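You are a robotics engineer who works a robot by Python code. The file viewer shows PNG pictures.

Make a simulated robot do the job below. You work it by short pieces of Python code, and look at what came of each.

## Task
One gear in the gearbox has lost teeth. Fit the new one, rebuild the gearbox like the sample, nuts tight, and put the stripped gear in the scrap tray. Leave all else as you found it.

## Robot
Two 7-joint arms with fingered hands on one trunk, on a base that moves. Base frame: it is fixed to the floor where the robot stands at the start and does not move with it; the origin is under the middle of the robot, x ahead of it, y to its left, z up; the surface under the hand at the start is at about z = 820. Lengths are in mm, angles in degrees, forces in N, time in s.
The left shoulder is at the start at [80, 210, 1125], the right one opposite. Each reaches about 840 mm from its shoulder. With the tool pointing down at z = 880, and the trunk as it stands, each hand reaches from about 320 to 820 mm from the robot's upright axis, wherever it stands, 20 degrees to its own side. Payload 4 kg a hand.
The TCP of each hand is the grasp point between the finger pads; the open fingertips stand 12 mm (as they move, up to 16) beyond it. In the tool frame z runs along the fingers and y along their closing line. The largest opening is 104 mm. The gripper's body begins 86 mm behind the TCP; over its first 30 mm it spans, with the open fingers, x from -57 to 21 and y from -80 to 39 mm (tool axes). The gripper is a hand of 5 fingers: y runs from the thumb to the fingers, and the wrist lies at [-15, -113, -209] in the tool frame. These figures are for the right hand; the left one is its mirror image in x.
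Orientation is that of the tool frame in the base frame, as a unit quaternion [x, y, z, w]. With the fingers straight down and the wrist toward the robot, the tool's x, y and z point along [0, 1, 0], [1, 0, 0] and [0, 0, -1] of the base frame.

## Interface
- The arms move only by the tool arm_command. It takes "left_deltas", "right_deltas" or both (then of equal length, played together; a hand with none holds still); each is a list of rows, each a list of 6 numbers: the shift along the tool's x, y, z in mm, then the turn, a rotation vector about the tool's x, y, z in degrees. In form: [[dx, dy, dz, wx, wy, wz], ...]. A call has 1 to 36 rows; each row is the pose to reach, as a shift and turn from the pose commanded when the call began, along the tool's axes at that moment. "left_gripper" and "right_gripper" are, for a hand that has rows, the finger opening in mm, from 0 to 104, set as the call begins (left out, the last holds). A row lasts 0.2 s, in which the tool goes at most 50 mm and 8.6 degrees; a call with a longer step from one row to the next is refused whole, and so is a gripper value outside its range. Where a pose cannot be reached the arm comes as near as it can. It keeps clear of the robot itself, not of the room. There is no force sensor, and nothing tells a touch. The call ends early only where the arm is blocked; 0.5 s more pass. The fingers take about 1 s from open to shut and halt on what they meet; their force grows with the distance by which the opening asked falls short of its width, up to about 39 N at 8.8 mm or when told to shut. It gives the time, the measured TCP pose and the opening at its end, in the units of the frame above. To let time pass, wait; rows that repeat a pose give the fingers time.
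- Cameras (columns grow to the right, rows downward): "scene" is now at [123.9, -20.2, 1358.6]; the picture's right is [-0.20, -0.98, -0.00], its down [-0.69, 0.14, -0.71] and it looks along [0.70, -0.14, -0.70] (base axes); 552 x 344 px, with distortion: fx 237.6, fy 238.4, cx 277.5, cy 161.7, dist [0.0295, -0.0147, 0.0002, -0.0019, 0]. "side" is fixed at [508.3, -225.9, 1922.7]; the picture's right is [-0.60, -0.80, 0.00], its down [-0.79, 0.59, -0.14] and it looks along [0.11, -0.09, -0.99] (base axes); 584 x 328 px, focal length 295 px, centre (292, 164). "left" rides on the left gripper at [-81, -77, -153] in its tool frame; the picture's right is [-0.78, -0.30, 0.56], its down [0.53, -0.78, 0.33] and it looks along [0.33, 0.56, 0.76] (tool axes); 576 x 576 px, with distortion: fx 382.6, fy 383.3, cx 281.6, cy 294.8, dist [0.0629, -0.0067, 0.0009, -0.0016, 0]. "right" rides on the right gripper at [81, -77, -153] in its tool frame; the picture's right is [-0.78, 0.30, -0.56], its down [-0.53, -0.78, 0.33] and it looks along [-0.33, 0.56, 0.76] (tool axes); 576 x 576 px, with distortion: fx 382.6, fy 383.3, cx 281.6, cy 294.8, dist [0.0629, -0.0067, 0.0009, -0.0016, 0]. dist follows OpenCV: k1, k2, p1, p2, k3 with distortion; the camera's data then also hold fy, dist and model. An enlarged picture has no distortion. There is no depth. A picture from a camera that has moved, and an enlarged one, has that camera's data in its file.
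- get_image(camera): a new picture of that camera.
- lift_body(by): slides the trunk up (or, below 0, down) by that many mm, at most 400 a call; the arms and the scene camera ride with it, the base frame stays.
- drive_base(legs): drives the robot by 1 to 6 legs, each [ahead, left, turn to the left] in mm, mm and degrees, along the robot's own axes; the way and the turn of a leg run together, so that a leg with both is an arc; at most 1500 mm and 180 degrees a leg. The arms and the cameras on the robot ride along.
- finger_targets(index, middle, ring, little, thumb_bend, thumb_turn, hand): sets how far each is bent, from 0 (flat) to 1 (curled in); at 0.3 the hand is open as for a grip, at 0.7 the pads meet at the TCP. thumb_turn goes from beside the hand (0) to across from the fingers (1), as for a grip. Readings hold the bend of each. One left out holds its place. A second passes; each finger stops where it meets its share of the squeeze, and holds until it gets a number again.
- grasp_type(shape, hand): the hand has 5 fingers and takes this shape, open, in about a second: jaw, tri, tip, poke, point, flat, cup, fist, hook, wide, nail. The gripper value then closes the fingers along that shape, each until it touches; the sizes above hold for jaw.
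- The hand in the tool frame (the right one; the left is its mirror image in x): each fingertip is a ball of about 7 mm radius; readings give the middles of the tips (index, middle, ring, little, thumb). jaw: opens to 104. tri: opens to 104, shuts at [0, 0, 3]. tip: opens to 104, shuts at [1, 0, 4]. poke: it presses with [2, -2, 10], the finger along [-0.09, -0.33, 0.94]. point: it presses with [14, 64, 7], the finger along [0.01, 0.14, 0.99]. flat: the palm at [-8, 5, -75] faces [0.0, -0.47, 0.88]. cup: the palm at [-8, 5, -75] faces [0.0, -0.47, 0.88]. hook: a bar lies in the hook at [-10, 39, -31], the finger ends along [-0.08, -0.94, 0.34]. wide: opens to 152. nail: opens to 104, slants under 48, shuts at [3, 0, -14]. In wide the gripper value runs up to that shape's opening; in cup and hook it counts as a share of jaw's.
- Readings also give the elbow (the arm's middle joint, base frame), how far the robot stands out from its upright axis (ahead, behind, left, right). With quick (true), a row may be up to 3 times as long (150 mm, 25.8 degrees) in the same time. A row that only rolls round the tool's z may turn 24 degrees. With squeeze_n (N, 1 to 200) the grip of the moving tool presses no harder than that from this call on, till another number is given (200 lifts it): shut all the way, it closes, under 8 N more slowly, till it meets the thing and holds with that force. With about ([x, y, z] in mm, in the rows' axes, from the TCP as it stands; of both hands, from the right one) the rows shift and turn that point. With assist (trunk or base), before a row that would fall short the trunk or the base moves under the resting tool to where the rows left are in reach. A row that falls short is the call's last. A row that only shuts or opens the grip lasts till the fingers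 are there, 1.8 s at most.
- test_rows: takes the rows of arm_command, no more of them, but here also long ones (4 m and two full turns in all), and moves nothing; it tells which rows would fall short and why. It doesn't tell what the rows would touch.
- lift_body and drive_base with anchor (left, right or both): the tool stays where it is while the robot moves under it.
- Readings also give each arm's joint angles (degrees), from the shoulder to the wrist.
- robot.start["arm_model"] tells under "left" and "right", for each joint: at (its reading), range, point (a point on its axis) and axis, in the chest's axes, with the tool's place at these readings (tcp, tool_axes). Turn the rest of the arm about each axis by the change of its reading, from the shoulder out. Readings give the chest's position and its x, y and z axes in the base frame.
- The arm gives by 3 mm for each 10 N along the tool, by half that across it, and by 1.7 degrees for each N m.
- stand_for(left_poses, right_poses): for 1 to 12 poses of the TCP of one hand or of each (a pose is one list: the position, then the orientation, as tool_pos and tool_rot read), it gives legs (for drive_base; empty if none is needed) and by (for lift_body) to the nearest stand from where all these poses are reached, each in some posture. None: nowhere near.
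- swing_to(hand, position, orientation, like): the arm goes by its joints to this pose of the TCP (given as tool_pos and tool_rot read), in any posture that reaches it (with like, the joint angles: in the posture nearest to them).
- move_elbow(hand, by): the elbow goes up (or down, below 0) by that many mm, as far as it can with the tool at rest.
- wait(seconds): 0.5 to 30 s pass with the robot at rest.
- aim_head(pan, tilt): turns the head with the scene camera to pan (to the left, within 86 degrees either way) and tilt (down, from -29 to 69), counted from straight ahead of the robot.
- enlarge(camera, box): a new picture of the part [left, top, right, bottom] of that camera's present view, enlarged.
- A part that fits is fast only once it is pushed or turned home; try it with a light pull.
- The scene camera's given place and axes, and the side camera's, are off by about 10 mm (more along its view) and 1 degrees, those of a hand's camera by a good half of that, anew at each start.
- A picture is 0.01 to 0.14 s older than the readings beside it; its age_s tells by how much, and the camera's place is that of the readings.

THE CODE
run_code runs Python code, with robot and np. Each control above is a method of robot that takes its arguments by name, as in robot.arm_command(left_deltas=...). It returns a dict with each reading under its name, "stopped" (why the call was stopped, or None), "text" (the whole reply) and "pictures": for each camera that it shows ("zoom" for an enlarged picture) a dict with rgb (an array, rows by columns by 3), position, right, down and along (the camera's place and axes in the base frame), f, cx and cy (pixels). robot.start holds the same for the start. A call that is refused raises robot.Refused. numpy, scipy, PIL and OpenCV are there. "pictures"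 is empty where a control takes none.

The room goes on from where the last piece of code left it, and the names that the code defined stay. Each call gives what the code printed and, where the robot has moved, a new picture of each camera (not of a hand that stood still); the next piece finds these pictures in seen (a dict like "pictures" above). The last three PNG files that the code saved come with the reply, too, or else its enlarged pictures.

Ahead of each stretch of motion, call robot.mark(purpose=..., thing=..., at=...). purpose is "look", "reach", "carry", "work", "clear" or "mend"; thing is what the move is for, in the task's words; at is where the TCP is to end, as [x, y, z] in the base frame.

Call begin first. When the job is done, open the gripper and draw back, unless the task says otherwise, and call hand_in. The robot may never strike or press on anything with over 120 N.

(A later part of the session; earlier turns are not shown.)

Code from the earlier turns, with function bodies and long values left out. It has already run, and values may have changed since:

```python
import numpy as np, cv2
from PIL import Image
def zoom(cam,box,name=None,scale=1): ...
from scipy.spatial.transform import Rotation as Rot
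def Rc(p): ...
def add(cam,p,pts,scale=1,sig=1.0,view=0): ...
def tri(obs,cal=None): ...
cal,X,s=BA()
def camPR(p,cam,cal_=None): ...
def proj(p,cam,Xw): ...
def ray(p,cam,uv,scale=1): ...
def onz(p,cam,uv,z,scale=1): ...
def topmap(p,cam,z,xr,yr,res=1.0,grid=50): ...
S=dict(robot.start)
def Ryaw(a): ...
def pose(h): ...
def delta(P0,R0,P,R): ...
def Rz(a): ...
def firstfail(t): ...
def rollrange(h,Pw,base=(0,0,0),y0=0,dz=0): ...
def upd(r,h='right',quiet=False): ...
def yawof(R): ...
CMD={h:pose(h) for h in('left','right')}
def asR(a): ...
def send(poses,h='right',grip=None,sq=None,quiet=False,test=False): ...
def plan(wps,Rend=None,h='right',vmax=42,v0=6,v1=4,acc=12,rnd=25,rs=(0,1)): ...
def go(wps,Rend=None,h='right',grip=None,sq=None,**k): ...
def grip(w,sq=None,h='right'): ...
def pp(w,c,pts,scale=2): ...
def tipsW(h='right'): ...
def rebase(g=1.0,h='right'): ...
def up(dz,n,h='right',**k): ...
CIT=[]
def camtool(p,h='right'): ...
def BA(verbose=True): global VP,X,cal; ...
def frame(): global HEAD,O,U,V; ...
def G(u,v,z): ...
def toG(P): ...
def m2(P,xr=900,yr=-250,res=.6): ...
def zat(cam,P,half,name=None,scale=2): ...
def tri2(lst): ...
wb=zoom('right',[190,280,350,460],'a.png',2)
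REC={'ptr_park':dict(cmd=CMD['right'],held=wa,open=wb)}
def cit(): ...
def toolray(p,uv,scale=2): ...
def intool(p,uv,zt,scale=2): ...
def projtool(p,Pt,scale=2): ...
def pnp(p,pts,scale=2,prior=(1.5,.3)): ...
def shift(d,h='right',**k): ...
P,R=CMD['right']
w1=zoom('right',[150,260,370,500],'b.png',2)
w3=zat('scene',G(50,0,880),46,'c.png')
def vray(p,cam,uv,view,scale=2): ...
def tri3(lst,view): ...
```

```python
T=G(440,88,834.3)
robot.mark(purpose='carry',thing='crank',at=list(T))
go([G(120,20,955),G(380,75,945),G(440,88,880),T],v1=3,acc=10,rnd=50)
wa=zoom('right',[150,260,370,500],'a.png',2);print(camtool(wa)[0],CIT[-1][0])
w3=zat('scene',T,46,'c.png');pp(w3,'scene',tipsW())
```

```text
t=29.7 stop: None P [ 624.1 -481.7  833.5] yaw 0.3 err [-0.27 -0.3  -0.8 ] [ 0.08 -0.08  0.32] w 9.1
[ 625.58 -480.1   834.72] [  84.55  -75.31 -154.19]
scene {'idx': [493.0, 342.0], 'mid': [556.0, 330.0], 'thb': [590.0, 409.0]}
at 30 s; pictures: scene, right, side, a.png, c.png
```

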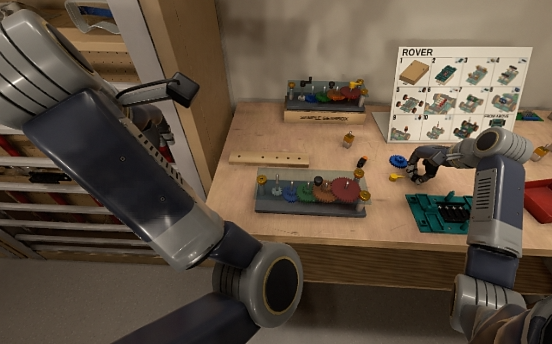

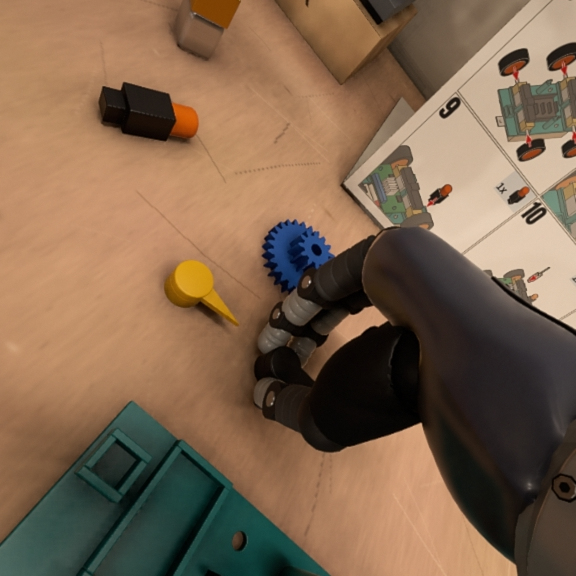

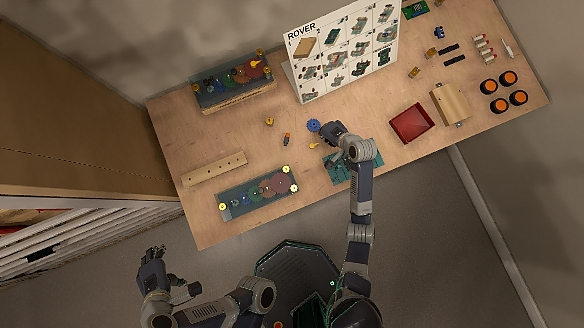

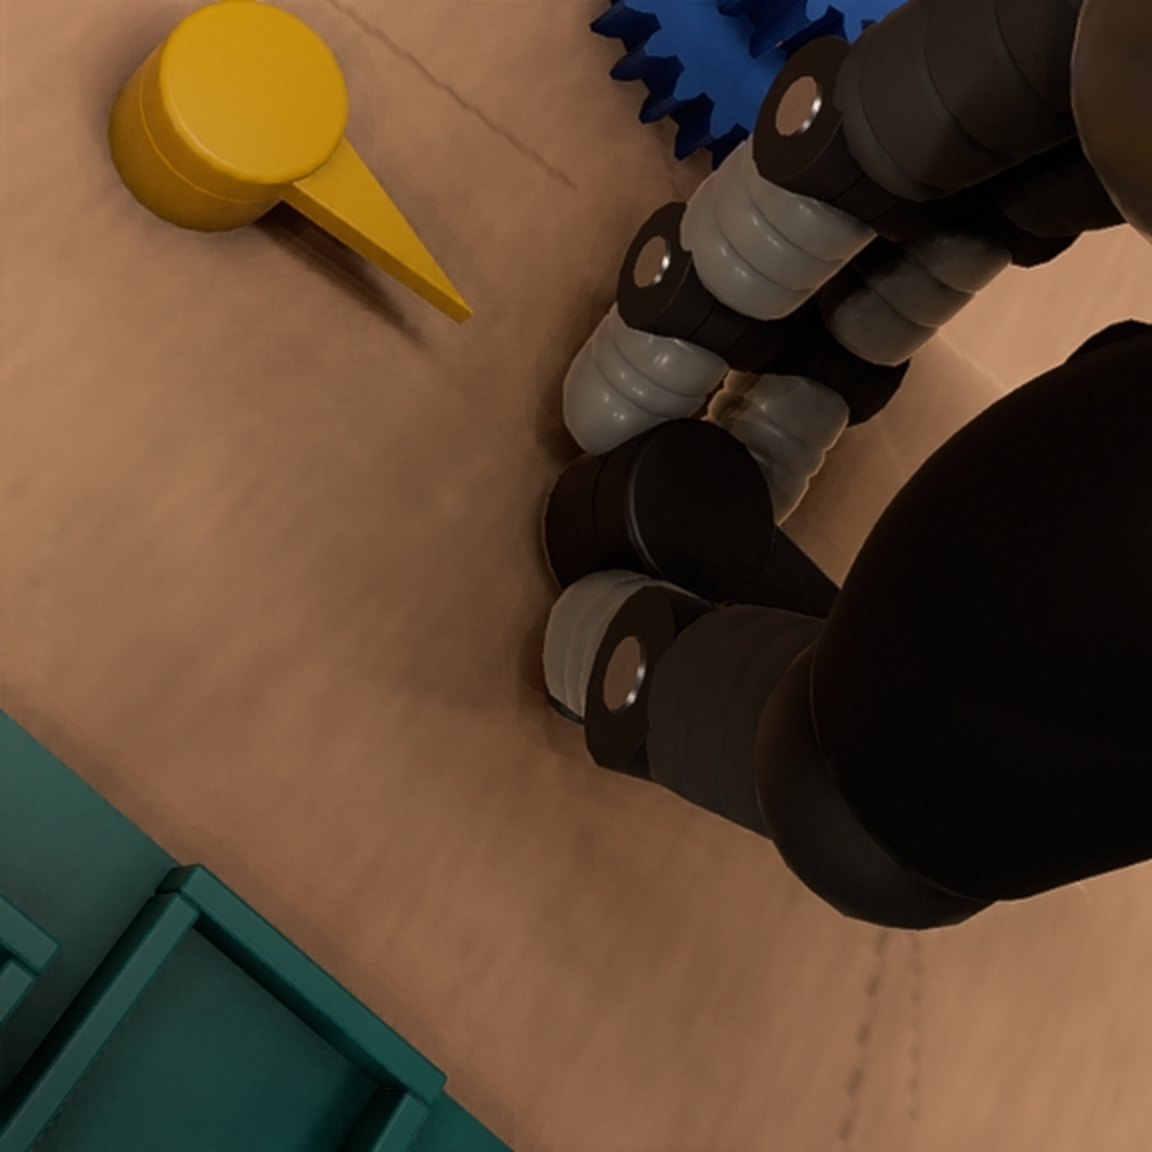

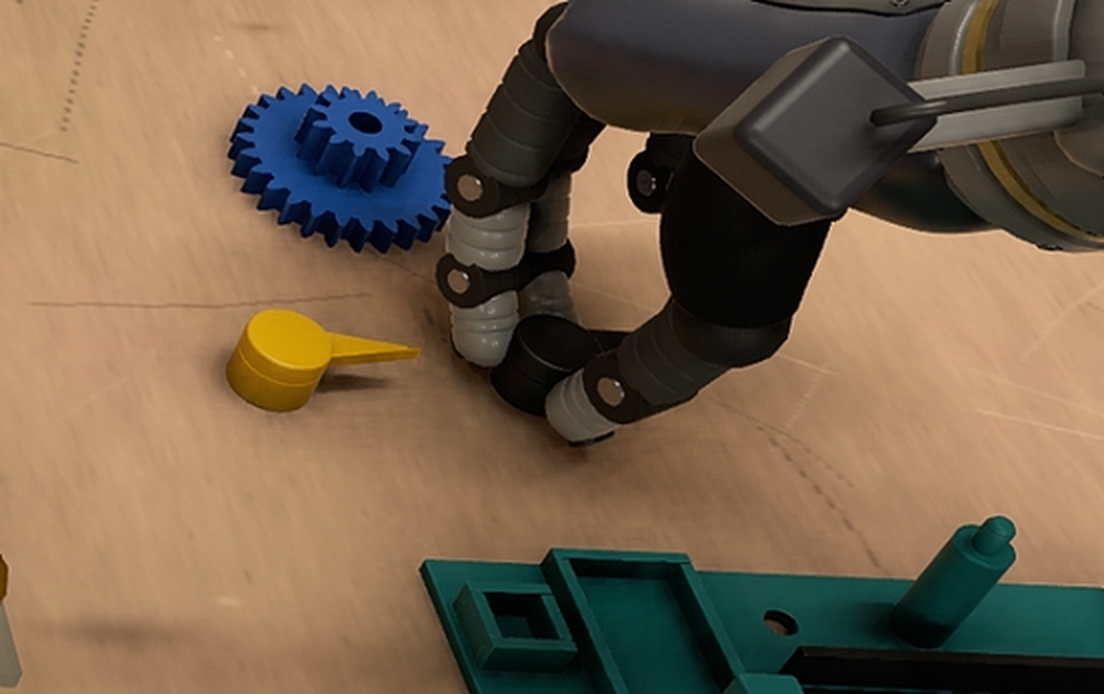

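```python
wg=zoom('right',[245,200,345,300],'b.png',2)
robot.mark(purpose='clear',thing='crank',at=list(CMD['right'][0]+[0,0,40]))
grip(38)
wb=zoom('right',[150,260,370,500],'a.png',2);print(camtool(wb)[0],CIT[-1][0])
REC['crank_park']=dict(cmd=CMD['right'],held=wa,open=wb)
wg2=zoom('right',[245,200,345,300],'b.png',2)
ws=zat('scene',G(420,120,830),30,'c.png')
```

```text
t=31.4 stop: None P [ 624.1 -481.7  833.6] yaw 0.3 err [-0.27 -0.3  -0.7 ] [ 0.08 -0.08  0.32] w 38.0
 tips [8.7, 25.7, 4.2] [-9.1, 26.3, 3.7] [-0.4, -27.1, 3.7]
[ 625.38 -480.28  834.66] [  84.55  -75.31 -154.19]
at 31 s; pictures: scene, right, side, a.png, b.png, c.png
```

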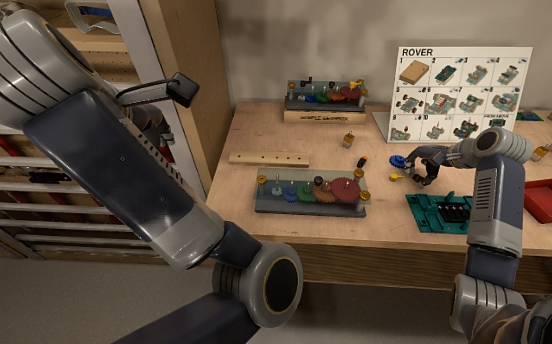

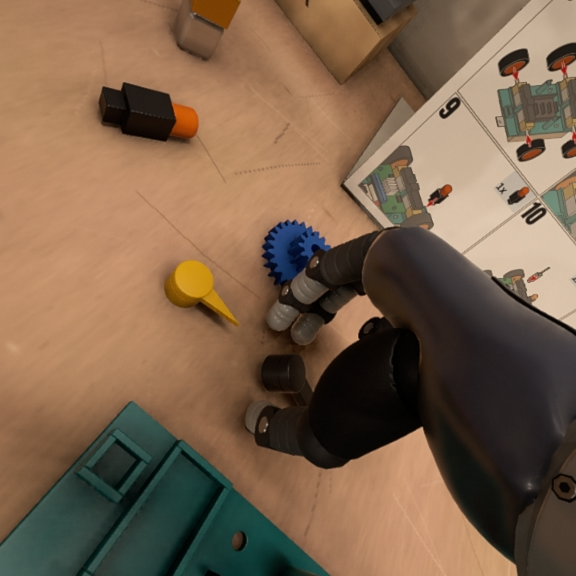

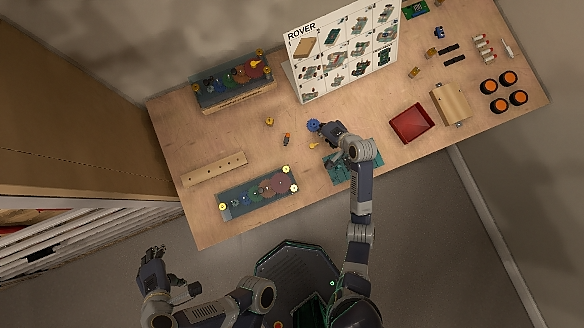

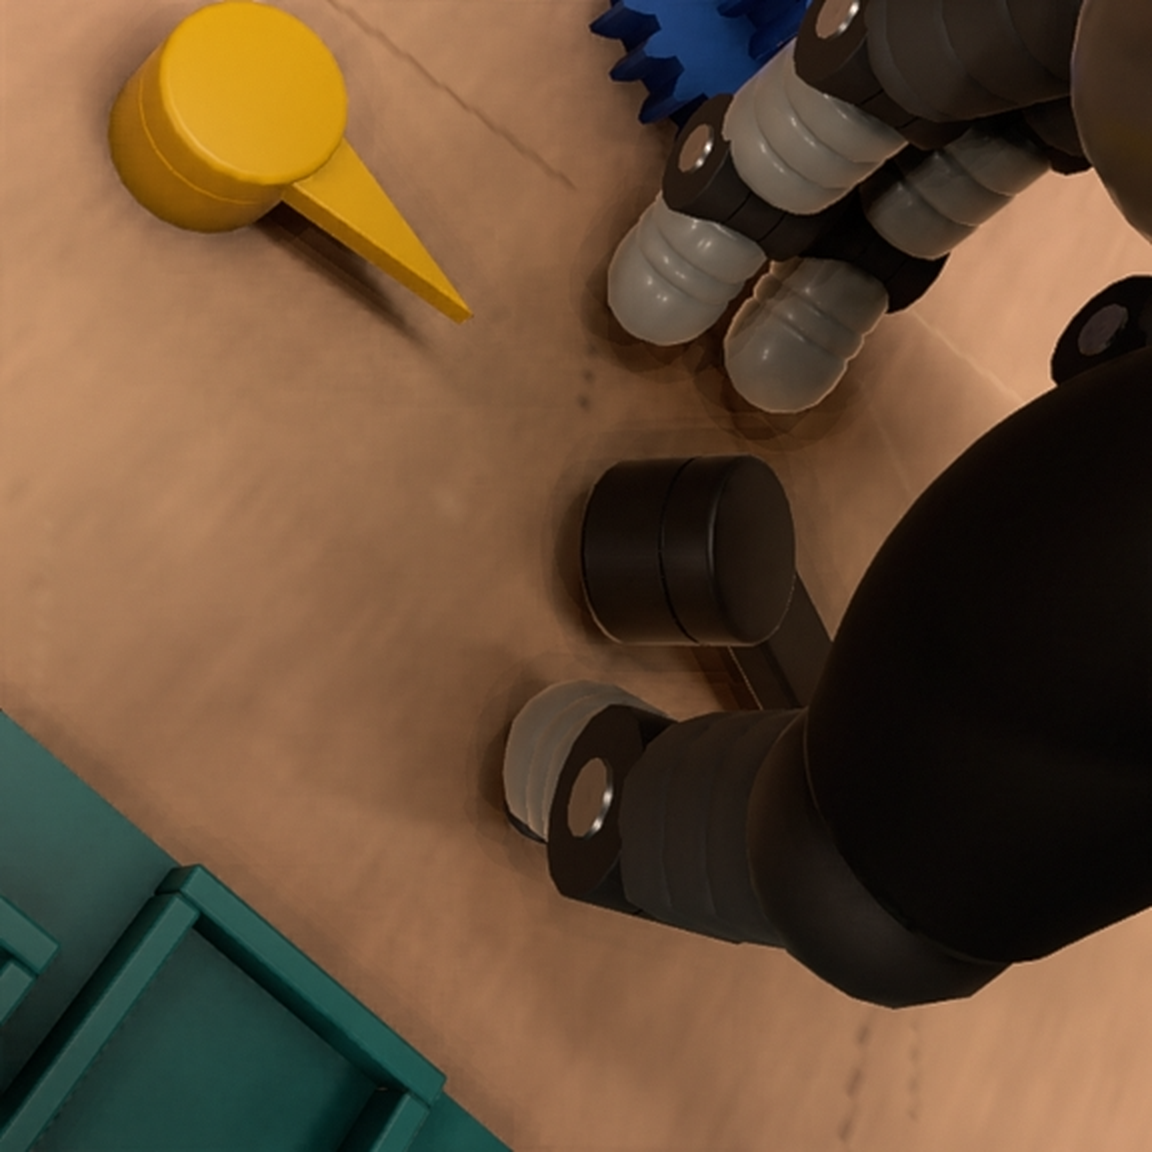

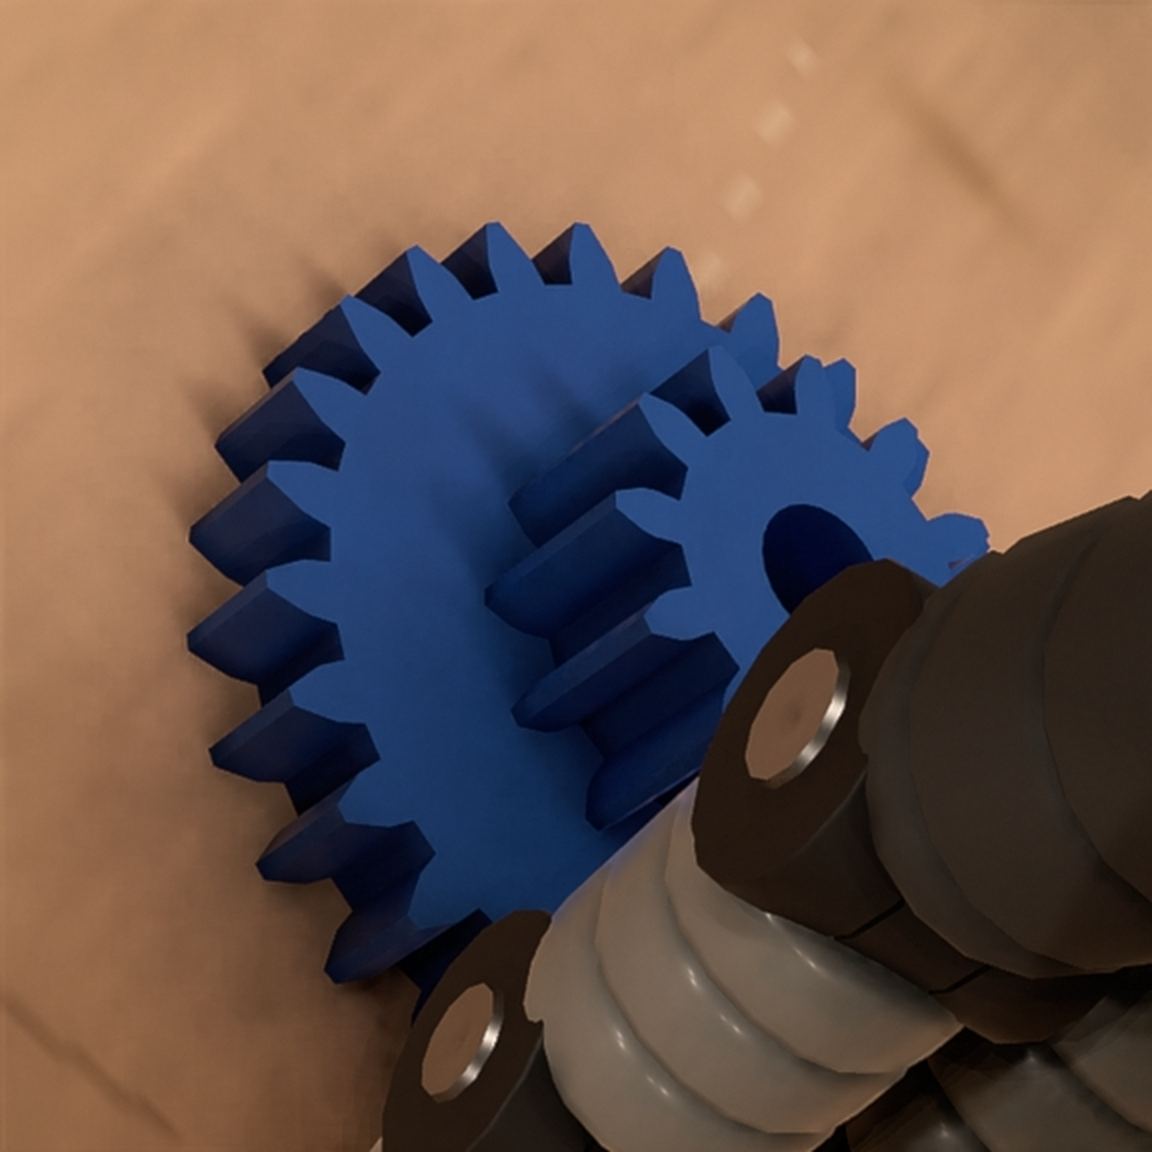

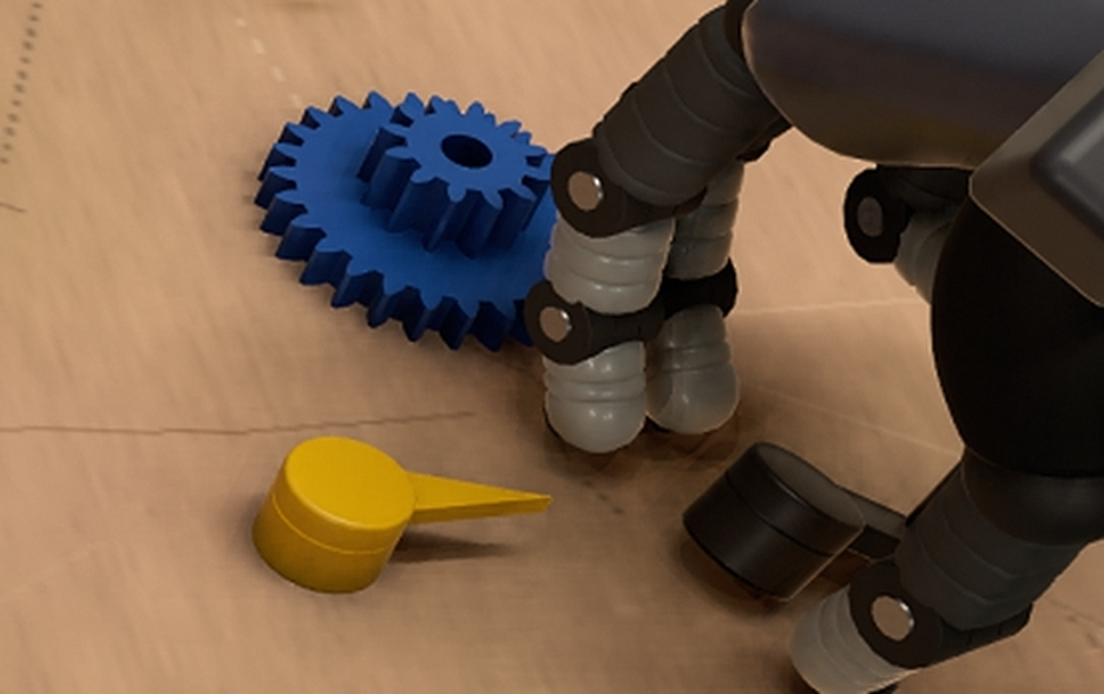

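```python
REC['newgear']=dict(right=wg,scene=ws)
T=G(48.8,-7.5,914)
robot.mark(purpose='mend',thing='input shaft of the gearbox',at=list(T))
P=CMD['right'][0]
go([P+[0,0,70],G(360,60,950),G(70,-5,955),G(48.8,-7.5,945),T],HEAD,rnd=40,acc=10,rs=(.15,.8))
w1=zoom('right',[150,260,370,500],'b.png',2);print(camtool(w1)[0],CIT[-1][0]);pp(w1,'right',{**X,**tipsW(),'top':G(39.38,3.68,912.49)})
w3=zat('scene',G(50,0,890),46,'c.png');pp(w3,'scene',{**X,**tipsW(),'top':G(39.38,3.68,912.49)})
```

```text
t=35.1 stop: None P [628.3 -77.2 914.1] yaw -14.3 err [-0.5   1.53  0.1 ] [-0.    0.    0.06] w 38.0
[627.04 -78.91 913.77] [  80.81  -77.75 -152.7 ]
right {'crank': [606.0, 427.0], 'h5': [890.0, 21.0], 'handle': [879.0, 500.0], 'nutL': [264.0, 261.0], 'rkB': [929.0, 232.0], 'rkF': [1031.0, 19.0], 'rkT': [973.0, 202.0], 'sB': [790.0, 605.0], 'sG': [1033.0, 752.0], 'scr': [1037.0, 17.0], 'idx': [655.0, 285.0], 'mid': [779.0, 357.0], 'thb': [572.0, 765.0], 'top': [635.0, 384.0]}
scene {'cFL': [279.0, 176.0], 'crank': [513.0, 294.0], 'h1': [52.0, 42.0], 'h2': [335.0, 54.0], 'h3': [505.0, 61.0], 'h4': [638.0, 66.0], 'h5': [772.0, 71.0], 'handle': [637.0, 242.0], 'knob': [1005.0, 316.0], 'nutL': [324.0, 311.0], 'rkB': [886.0, 184.0], 'rkF': [885.0, 12.0], 'rkT': [890.0, 144.0], 'sB': [691.0, 347.0], 'sG': [889.0, 357.0], 'scr': [943.0, 10.0], 'idx': [511.0, 225.0], 'mid': [595.0, 225.0], 'thb': [543.0, 419.0], 'top': [511.0, 265.0]}
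at 35 s; pictures: scene, right, side, b.png, c.png
```

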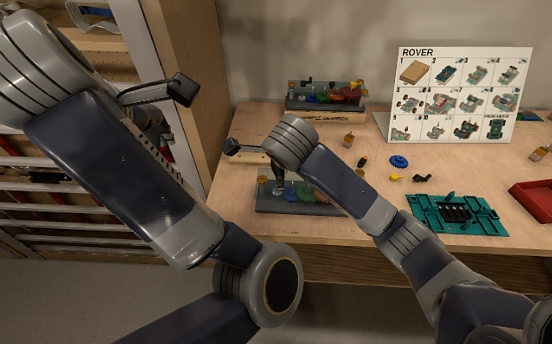

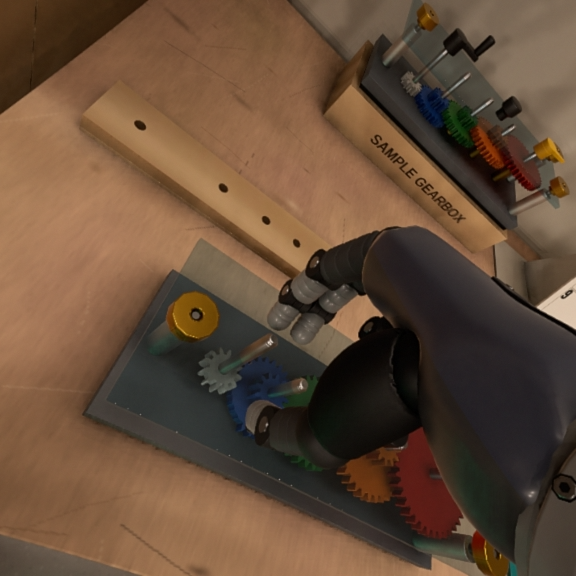

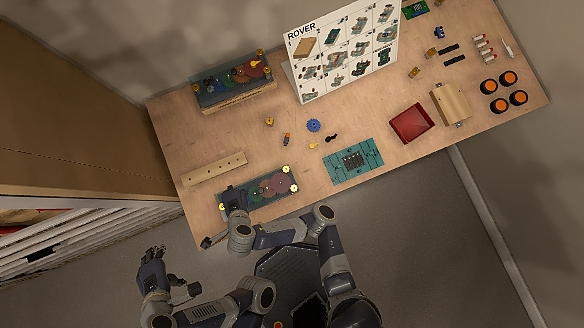

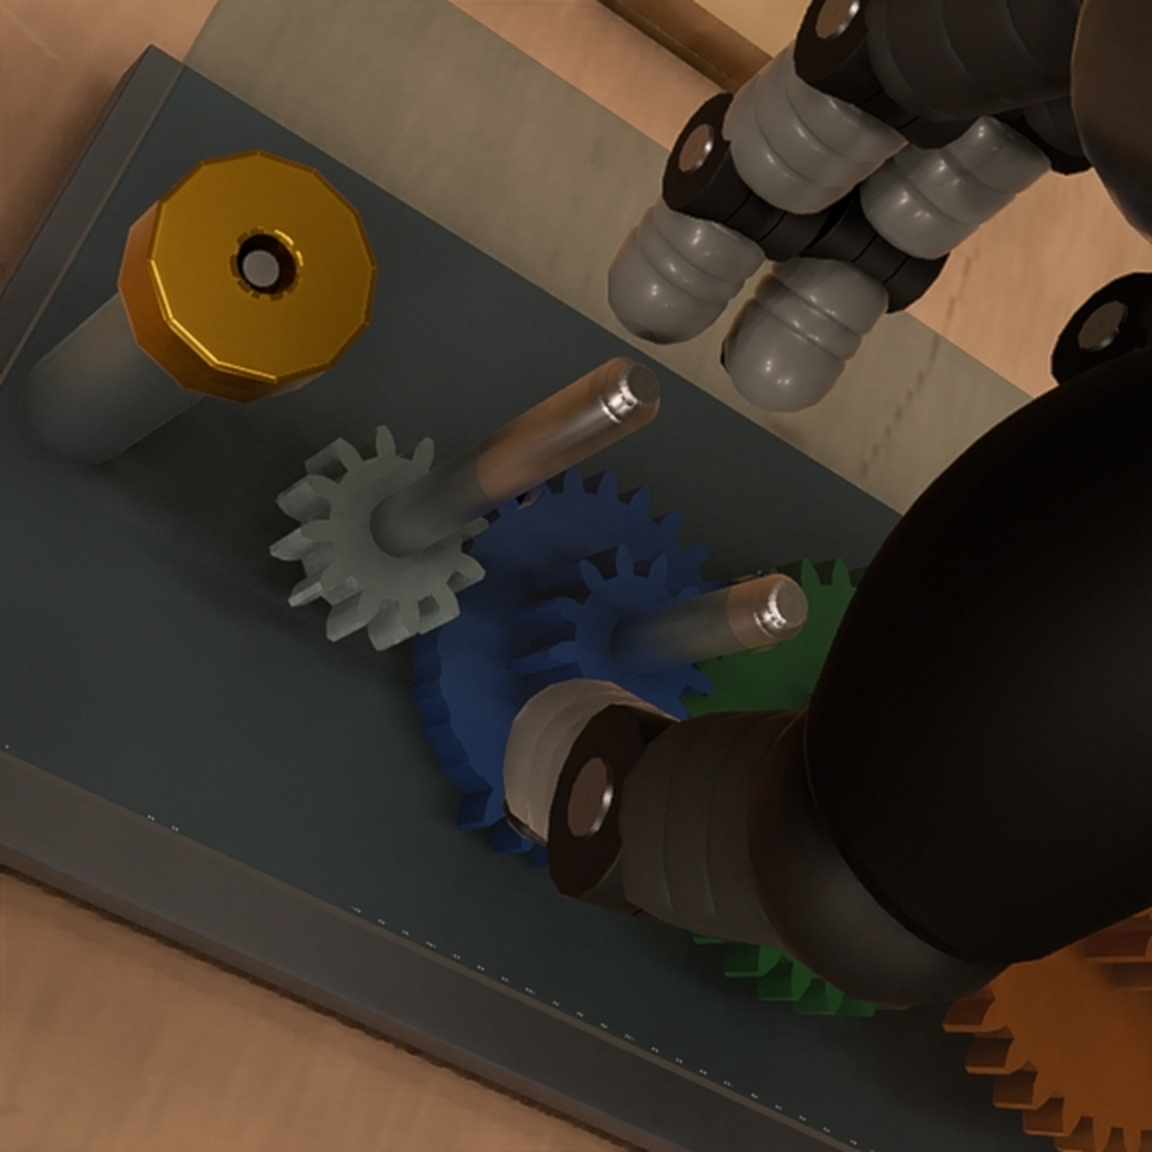

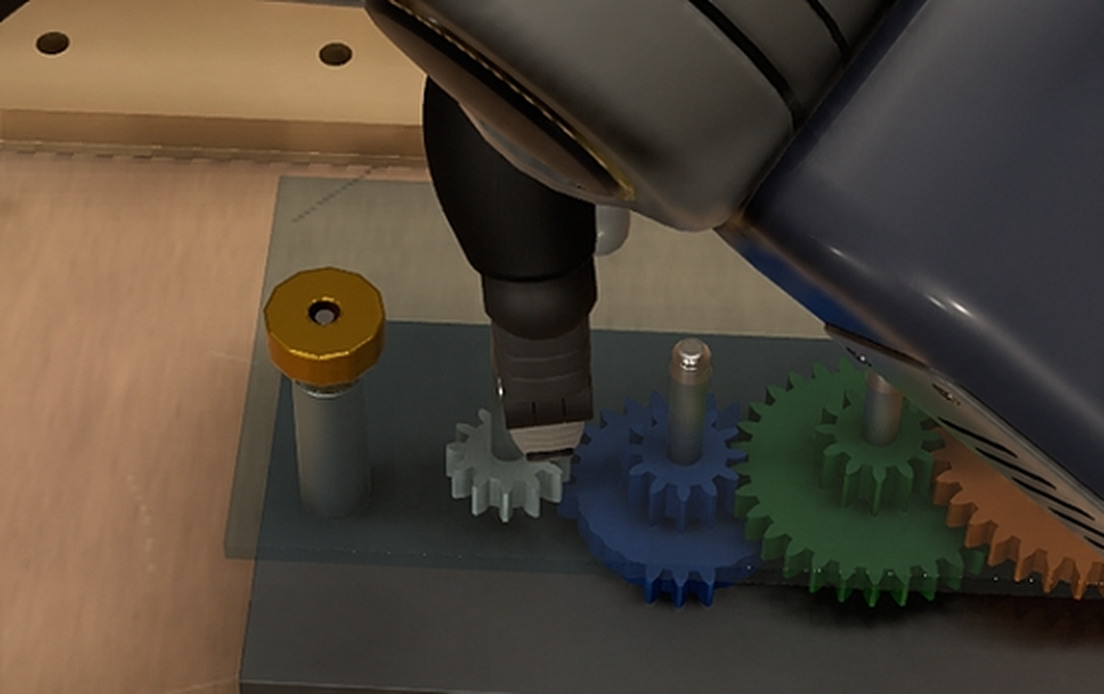

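```python
tp=intool(w1,(638,382),1.3);print(tp,S['right_fingertips'][0])
gap=S['right_fingertips'][0][1]-tp[1]-10;print('gap',gap)
P,R=CMD['right']
robot.mark(purpose='mend',thing='input shaft of the gearbox',at=list(P-V*(gap+4.5)))
send([(P-V*d,R) for d in (gap*.7,gap+1,gap+2.2,gap+3.4,gap+4.5)])
w1=zoom('right',[150,260,370,500],'b.png',2)
w3=zat('scene',G(50,0,890),46,'c.png')
```

```text
[ 9.76 13.27  1.3 ] [8.7, 25.7, 4.2]
gap 2.4334422154500395
t=36.9 stop: None P [621.8 -77.5 914.1] yaw -14.3 err [-0.28 -0.48  0.1 ] [ 0.07 -0.09  0.06] w 38.2
at 37 s; pictures: scene, right, side, b.png, c.png
```

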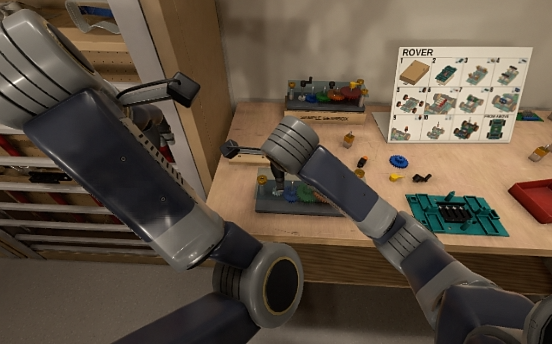

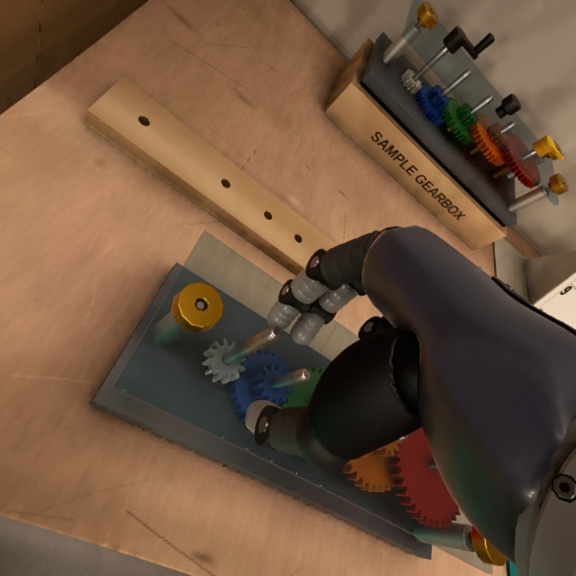

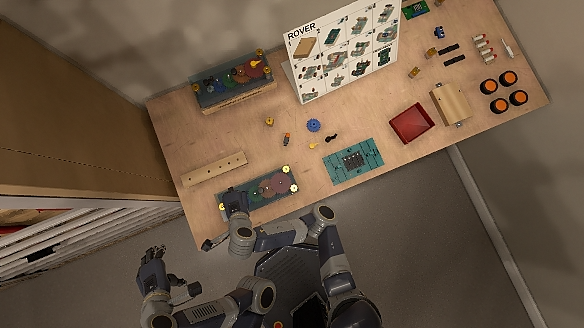

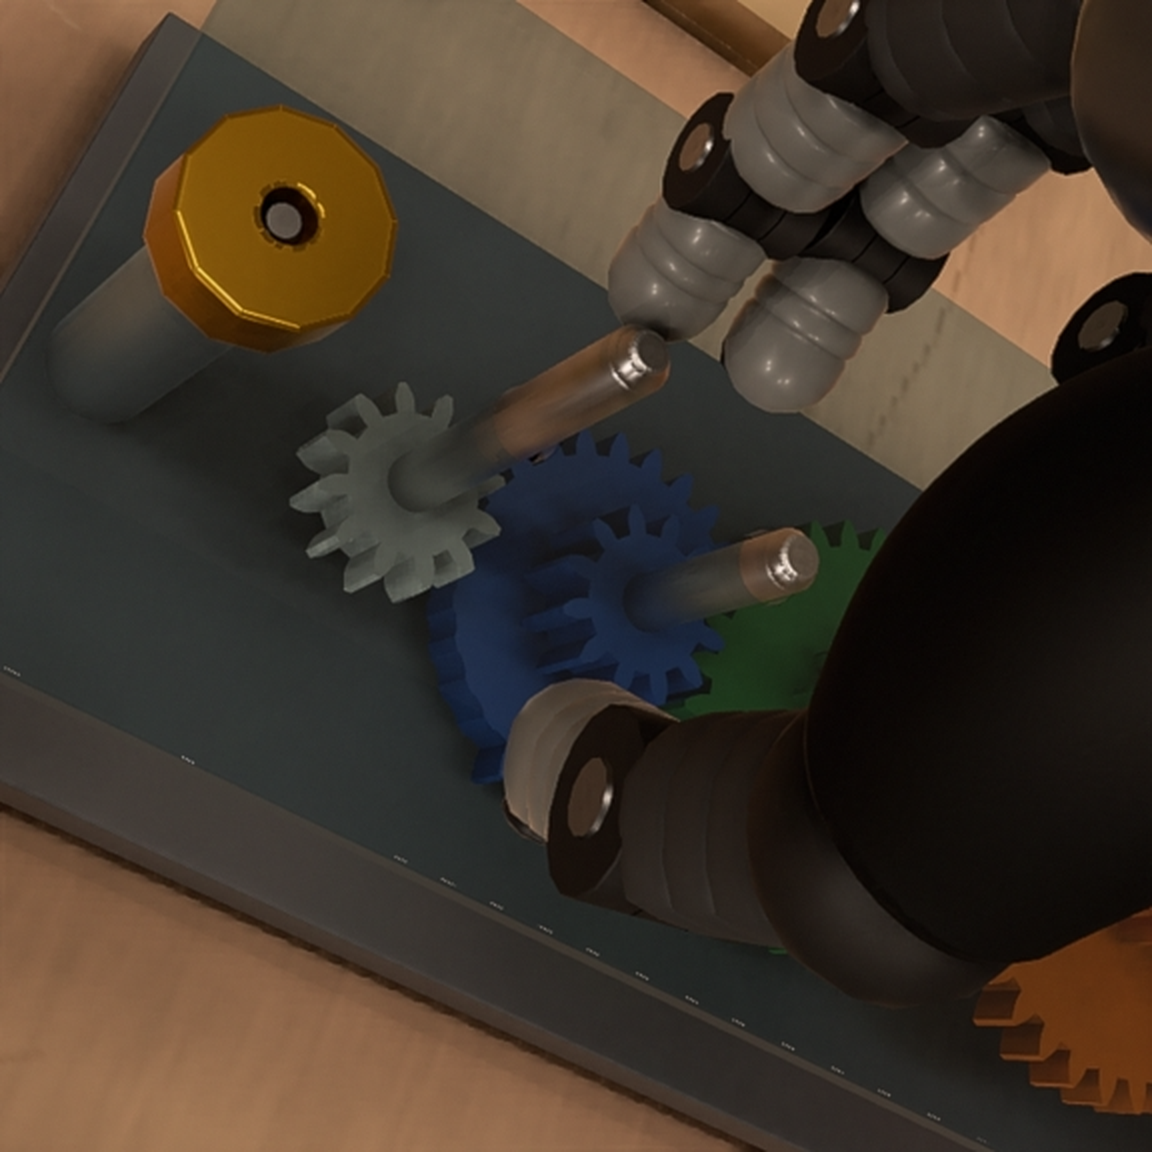

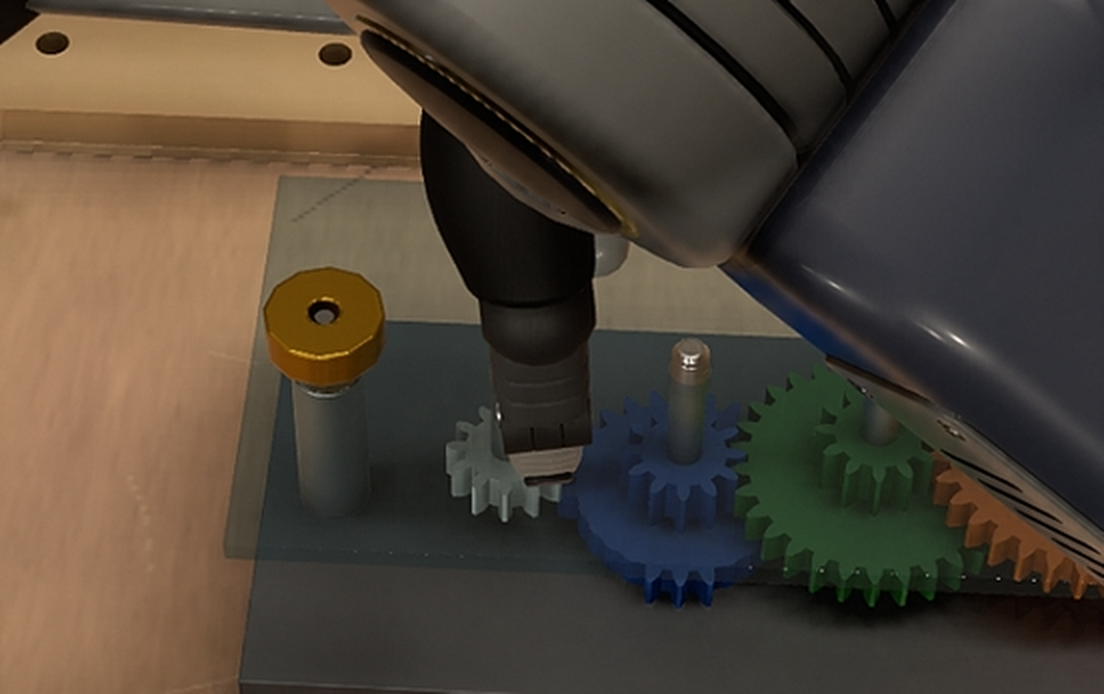

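```python
Pt,Rt=pnp(w1,dict(nutL=(289,215),sB=(799,555)))
def hit(p,uv,z,Pt,Rt):
    t,d=toolray(p,uv);a=Pt+Rt@t;d=Rt@d;return toG(a+d*(z-a[2])/d[2])
print('top',hit(w1,(650,352),912.5,Pt,Rt),'pinion',hit(w1,(416,481),858.4,Pt,Rt),intool(w1,(650,352),1.3))
w5=zoom('right',[190,310,290,410],'a.png',2)
```

```text
pnp TCP [620.36 -76.85 914.91] rot [-0.05  0.03 -0.07] resid px 1.204635135808985 vs CMD [-1.72  0.16  0.91]
top [ 40.     1.79 912.5 ] pinion [ 39.74  -1.52 858.4 ] [ 9.61 17.25  1.3 ]
at 37 s; pictures: a.png
```

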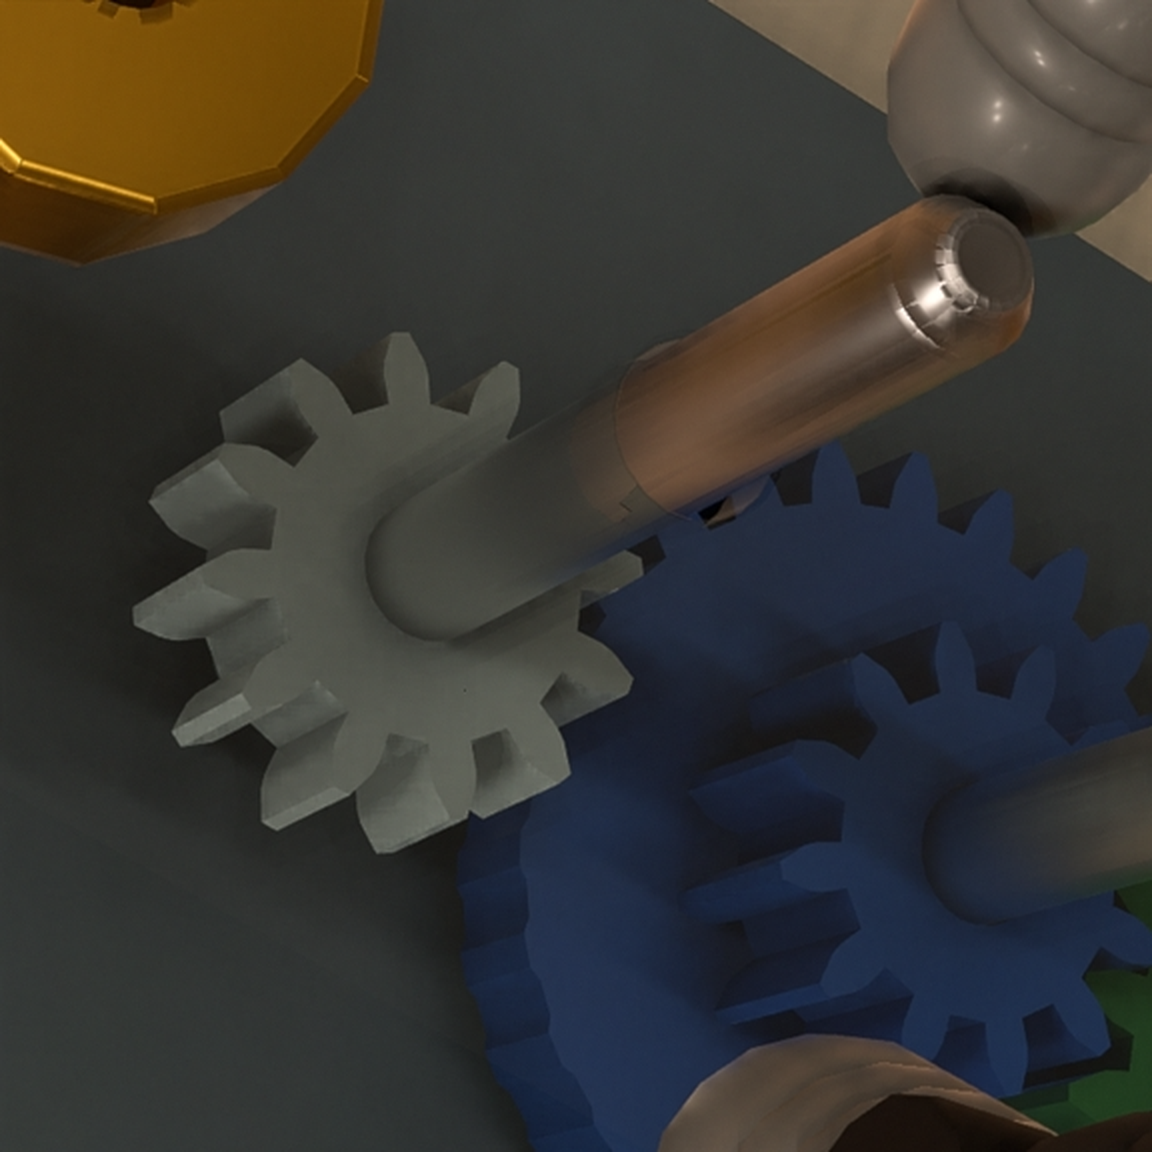

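```python
P,R=CMD['right']
send([(P-V*d,R) for d in (1,2,3)])
w1=zoom('right',[150,260,370,500],'b.png',2)
w3=zat('scene',G(50,0,890),46,'c.png')
```

```text
t=37.7 stop: None P [618.8 -75.2 914. ] yaw -14.3 err [-0.38  1.07  0.  ] [ 0.07 -0.09  0.06] w 38.2
at 38 s; pictures: scene, right, side, b.png, c.png
```

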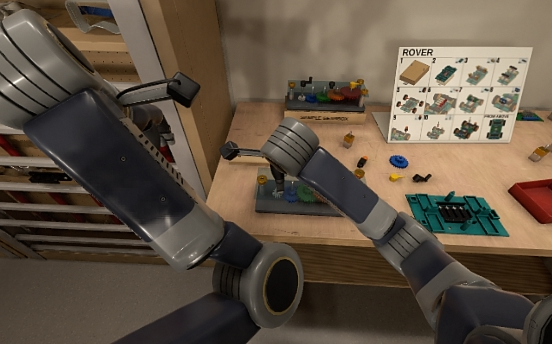

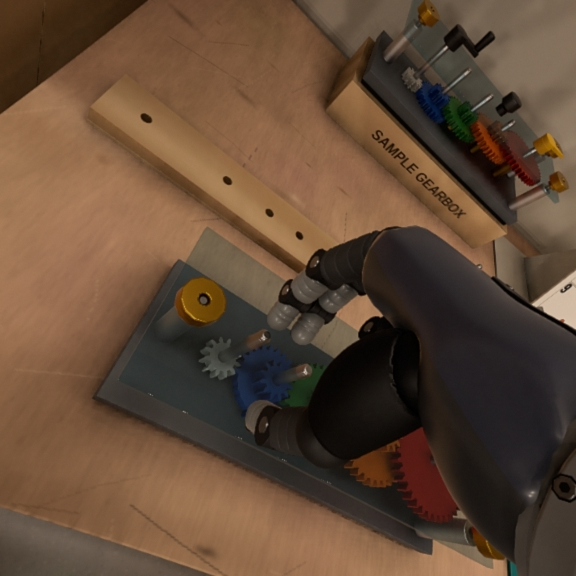

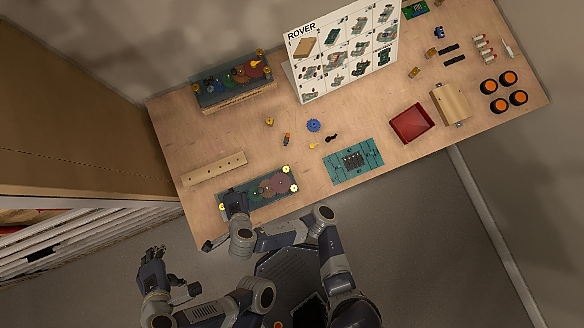

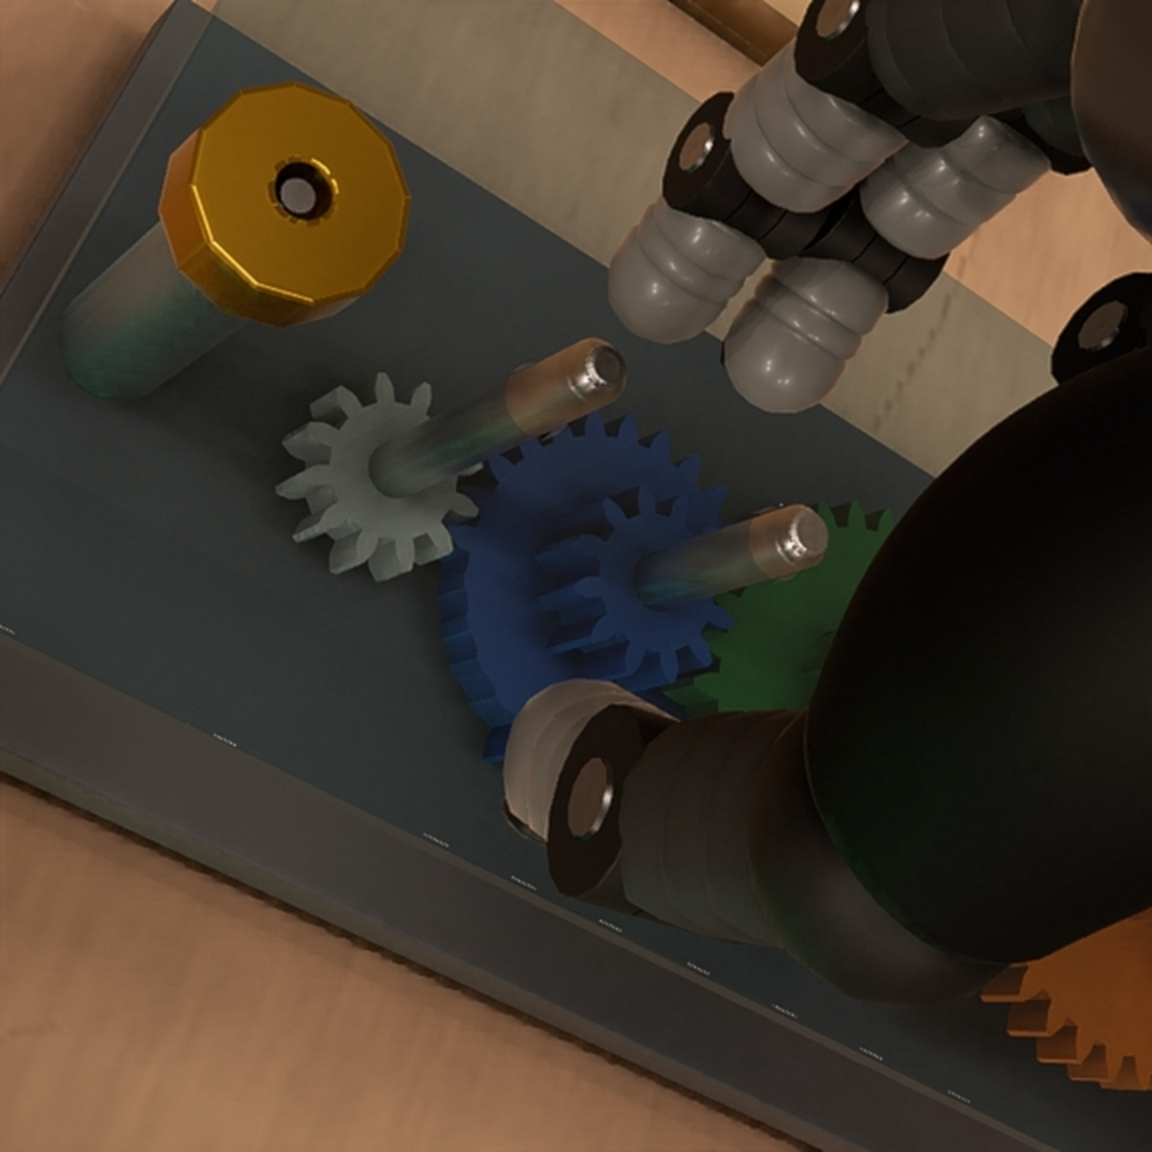

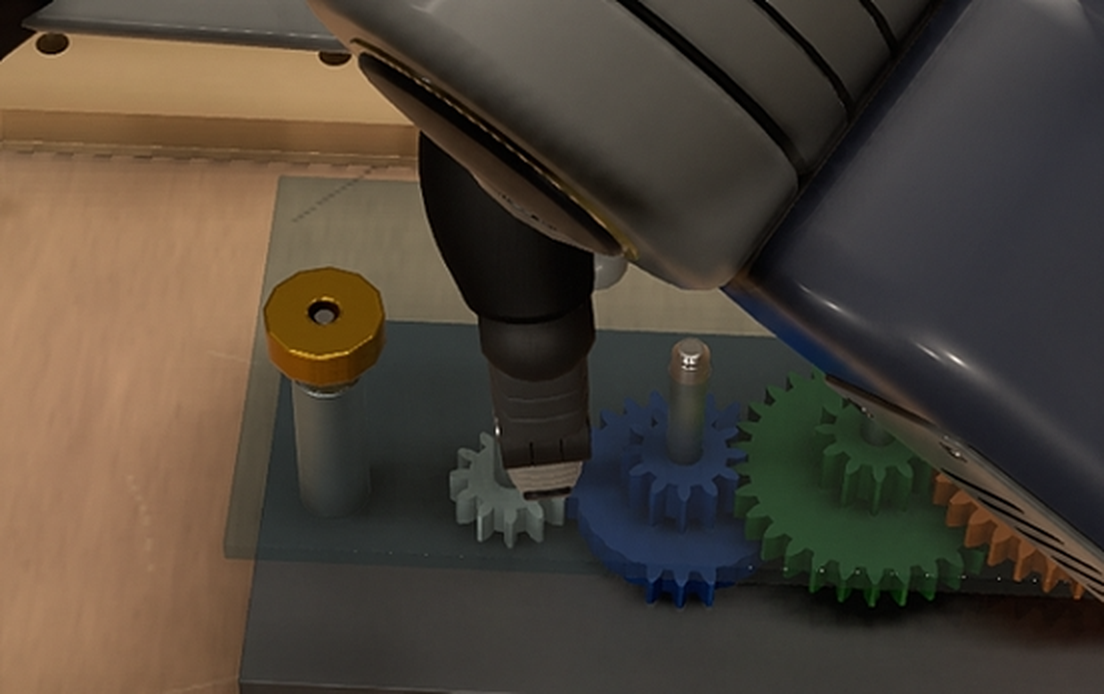

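```python
Pt,Rt=pnp(w1,dict(nutL=(303,190),sB=(808,532)))
print('input top',hit(w1,(606,366),901.6,Pt,Rt))
T=X['nutL'].copy();T[2]=900.5
robot.mark(purpose='reach',thing='left nut',at=list(T))
P=CMD['right'][0]
go([P+[0,0,14],G(0,0,930),G(0,0,918)],-90,grip=32,rnd=12,rs=(.1,1))
w1=zoom('right',[150,260,370,500],'b.png',2);print(camtool(w1)[0],CIT[-1][0]);pp(w1,'right',{**X,**tipsW()})
w3=zat('scene',G(30,0,890),46,'c.png');pp(w3,'scene',{**X,**tipsW()});print(S['right_elbow'],S['right_joint angles'])
```

```text
pnp TCP [617.18 -75.89 914.65] rot [-0.05  0.03 -0.04] resid px 0.8410228522776606 vs CMD [-2.    0.38  0.65]
input top [ 40.18   0.1  901.6 ]
t=40.4 stop: None P [647.9 -32.9 919.2] yaw -90.0 err [-0.26  0.42  1.2 ] [ 0.11  0.11 -0.  ] w 32.1
[645.69 -31.64 917.4 ] [  80.3  -78.8 -150.8]
right {'cFL': [106.0, 350.0], 'crank': [778.0, 279.0], 'handle': [945.0, 102.0], 'nutL': [578.0, 535.0], 'sB': [833.0, 133.0], 'idx': [660.0, 297.0], 'mid': [782.0, 372.0], 'thb': [591.0, 725.0]}
scene {'cFL': [365.0, 184.0], 'crank': [599.0, 301.0], 'h1': [137.0, 50.0], 'h2': [420.0, 62.0], 'h3': [591.0, 69.0], 'h4': [724.0, 74.0], 'h5': [858.0, 79.0], 'handle': [723.0, 249.0], 'knob': [1092.0, 324.0], 'nutL': [410.0, 319.0], 'rkB': [973.0, 192.0], 'rkF': [971.0, 20.0], 'rkT': [977.0, 152.0], 'sB': [778.0, 354.0], 'sG': [976.0, 365.0], 'scr': [1029.0, 18.0], 'idx': [508.0, 228.0], 'mid': [525.0, 290.0], 'thb': [290.0, 286.0]}
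[494.0, -186.0, 1163.9] [-2.9, 97.1, -101.6, 57.7, 82.1, -115.6, 145.6]
at 40 s; pictures: scene, right, side, b.png, c.png
```

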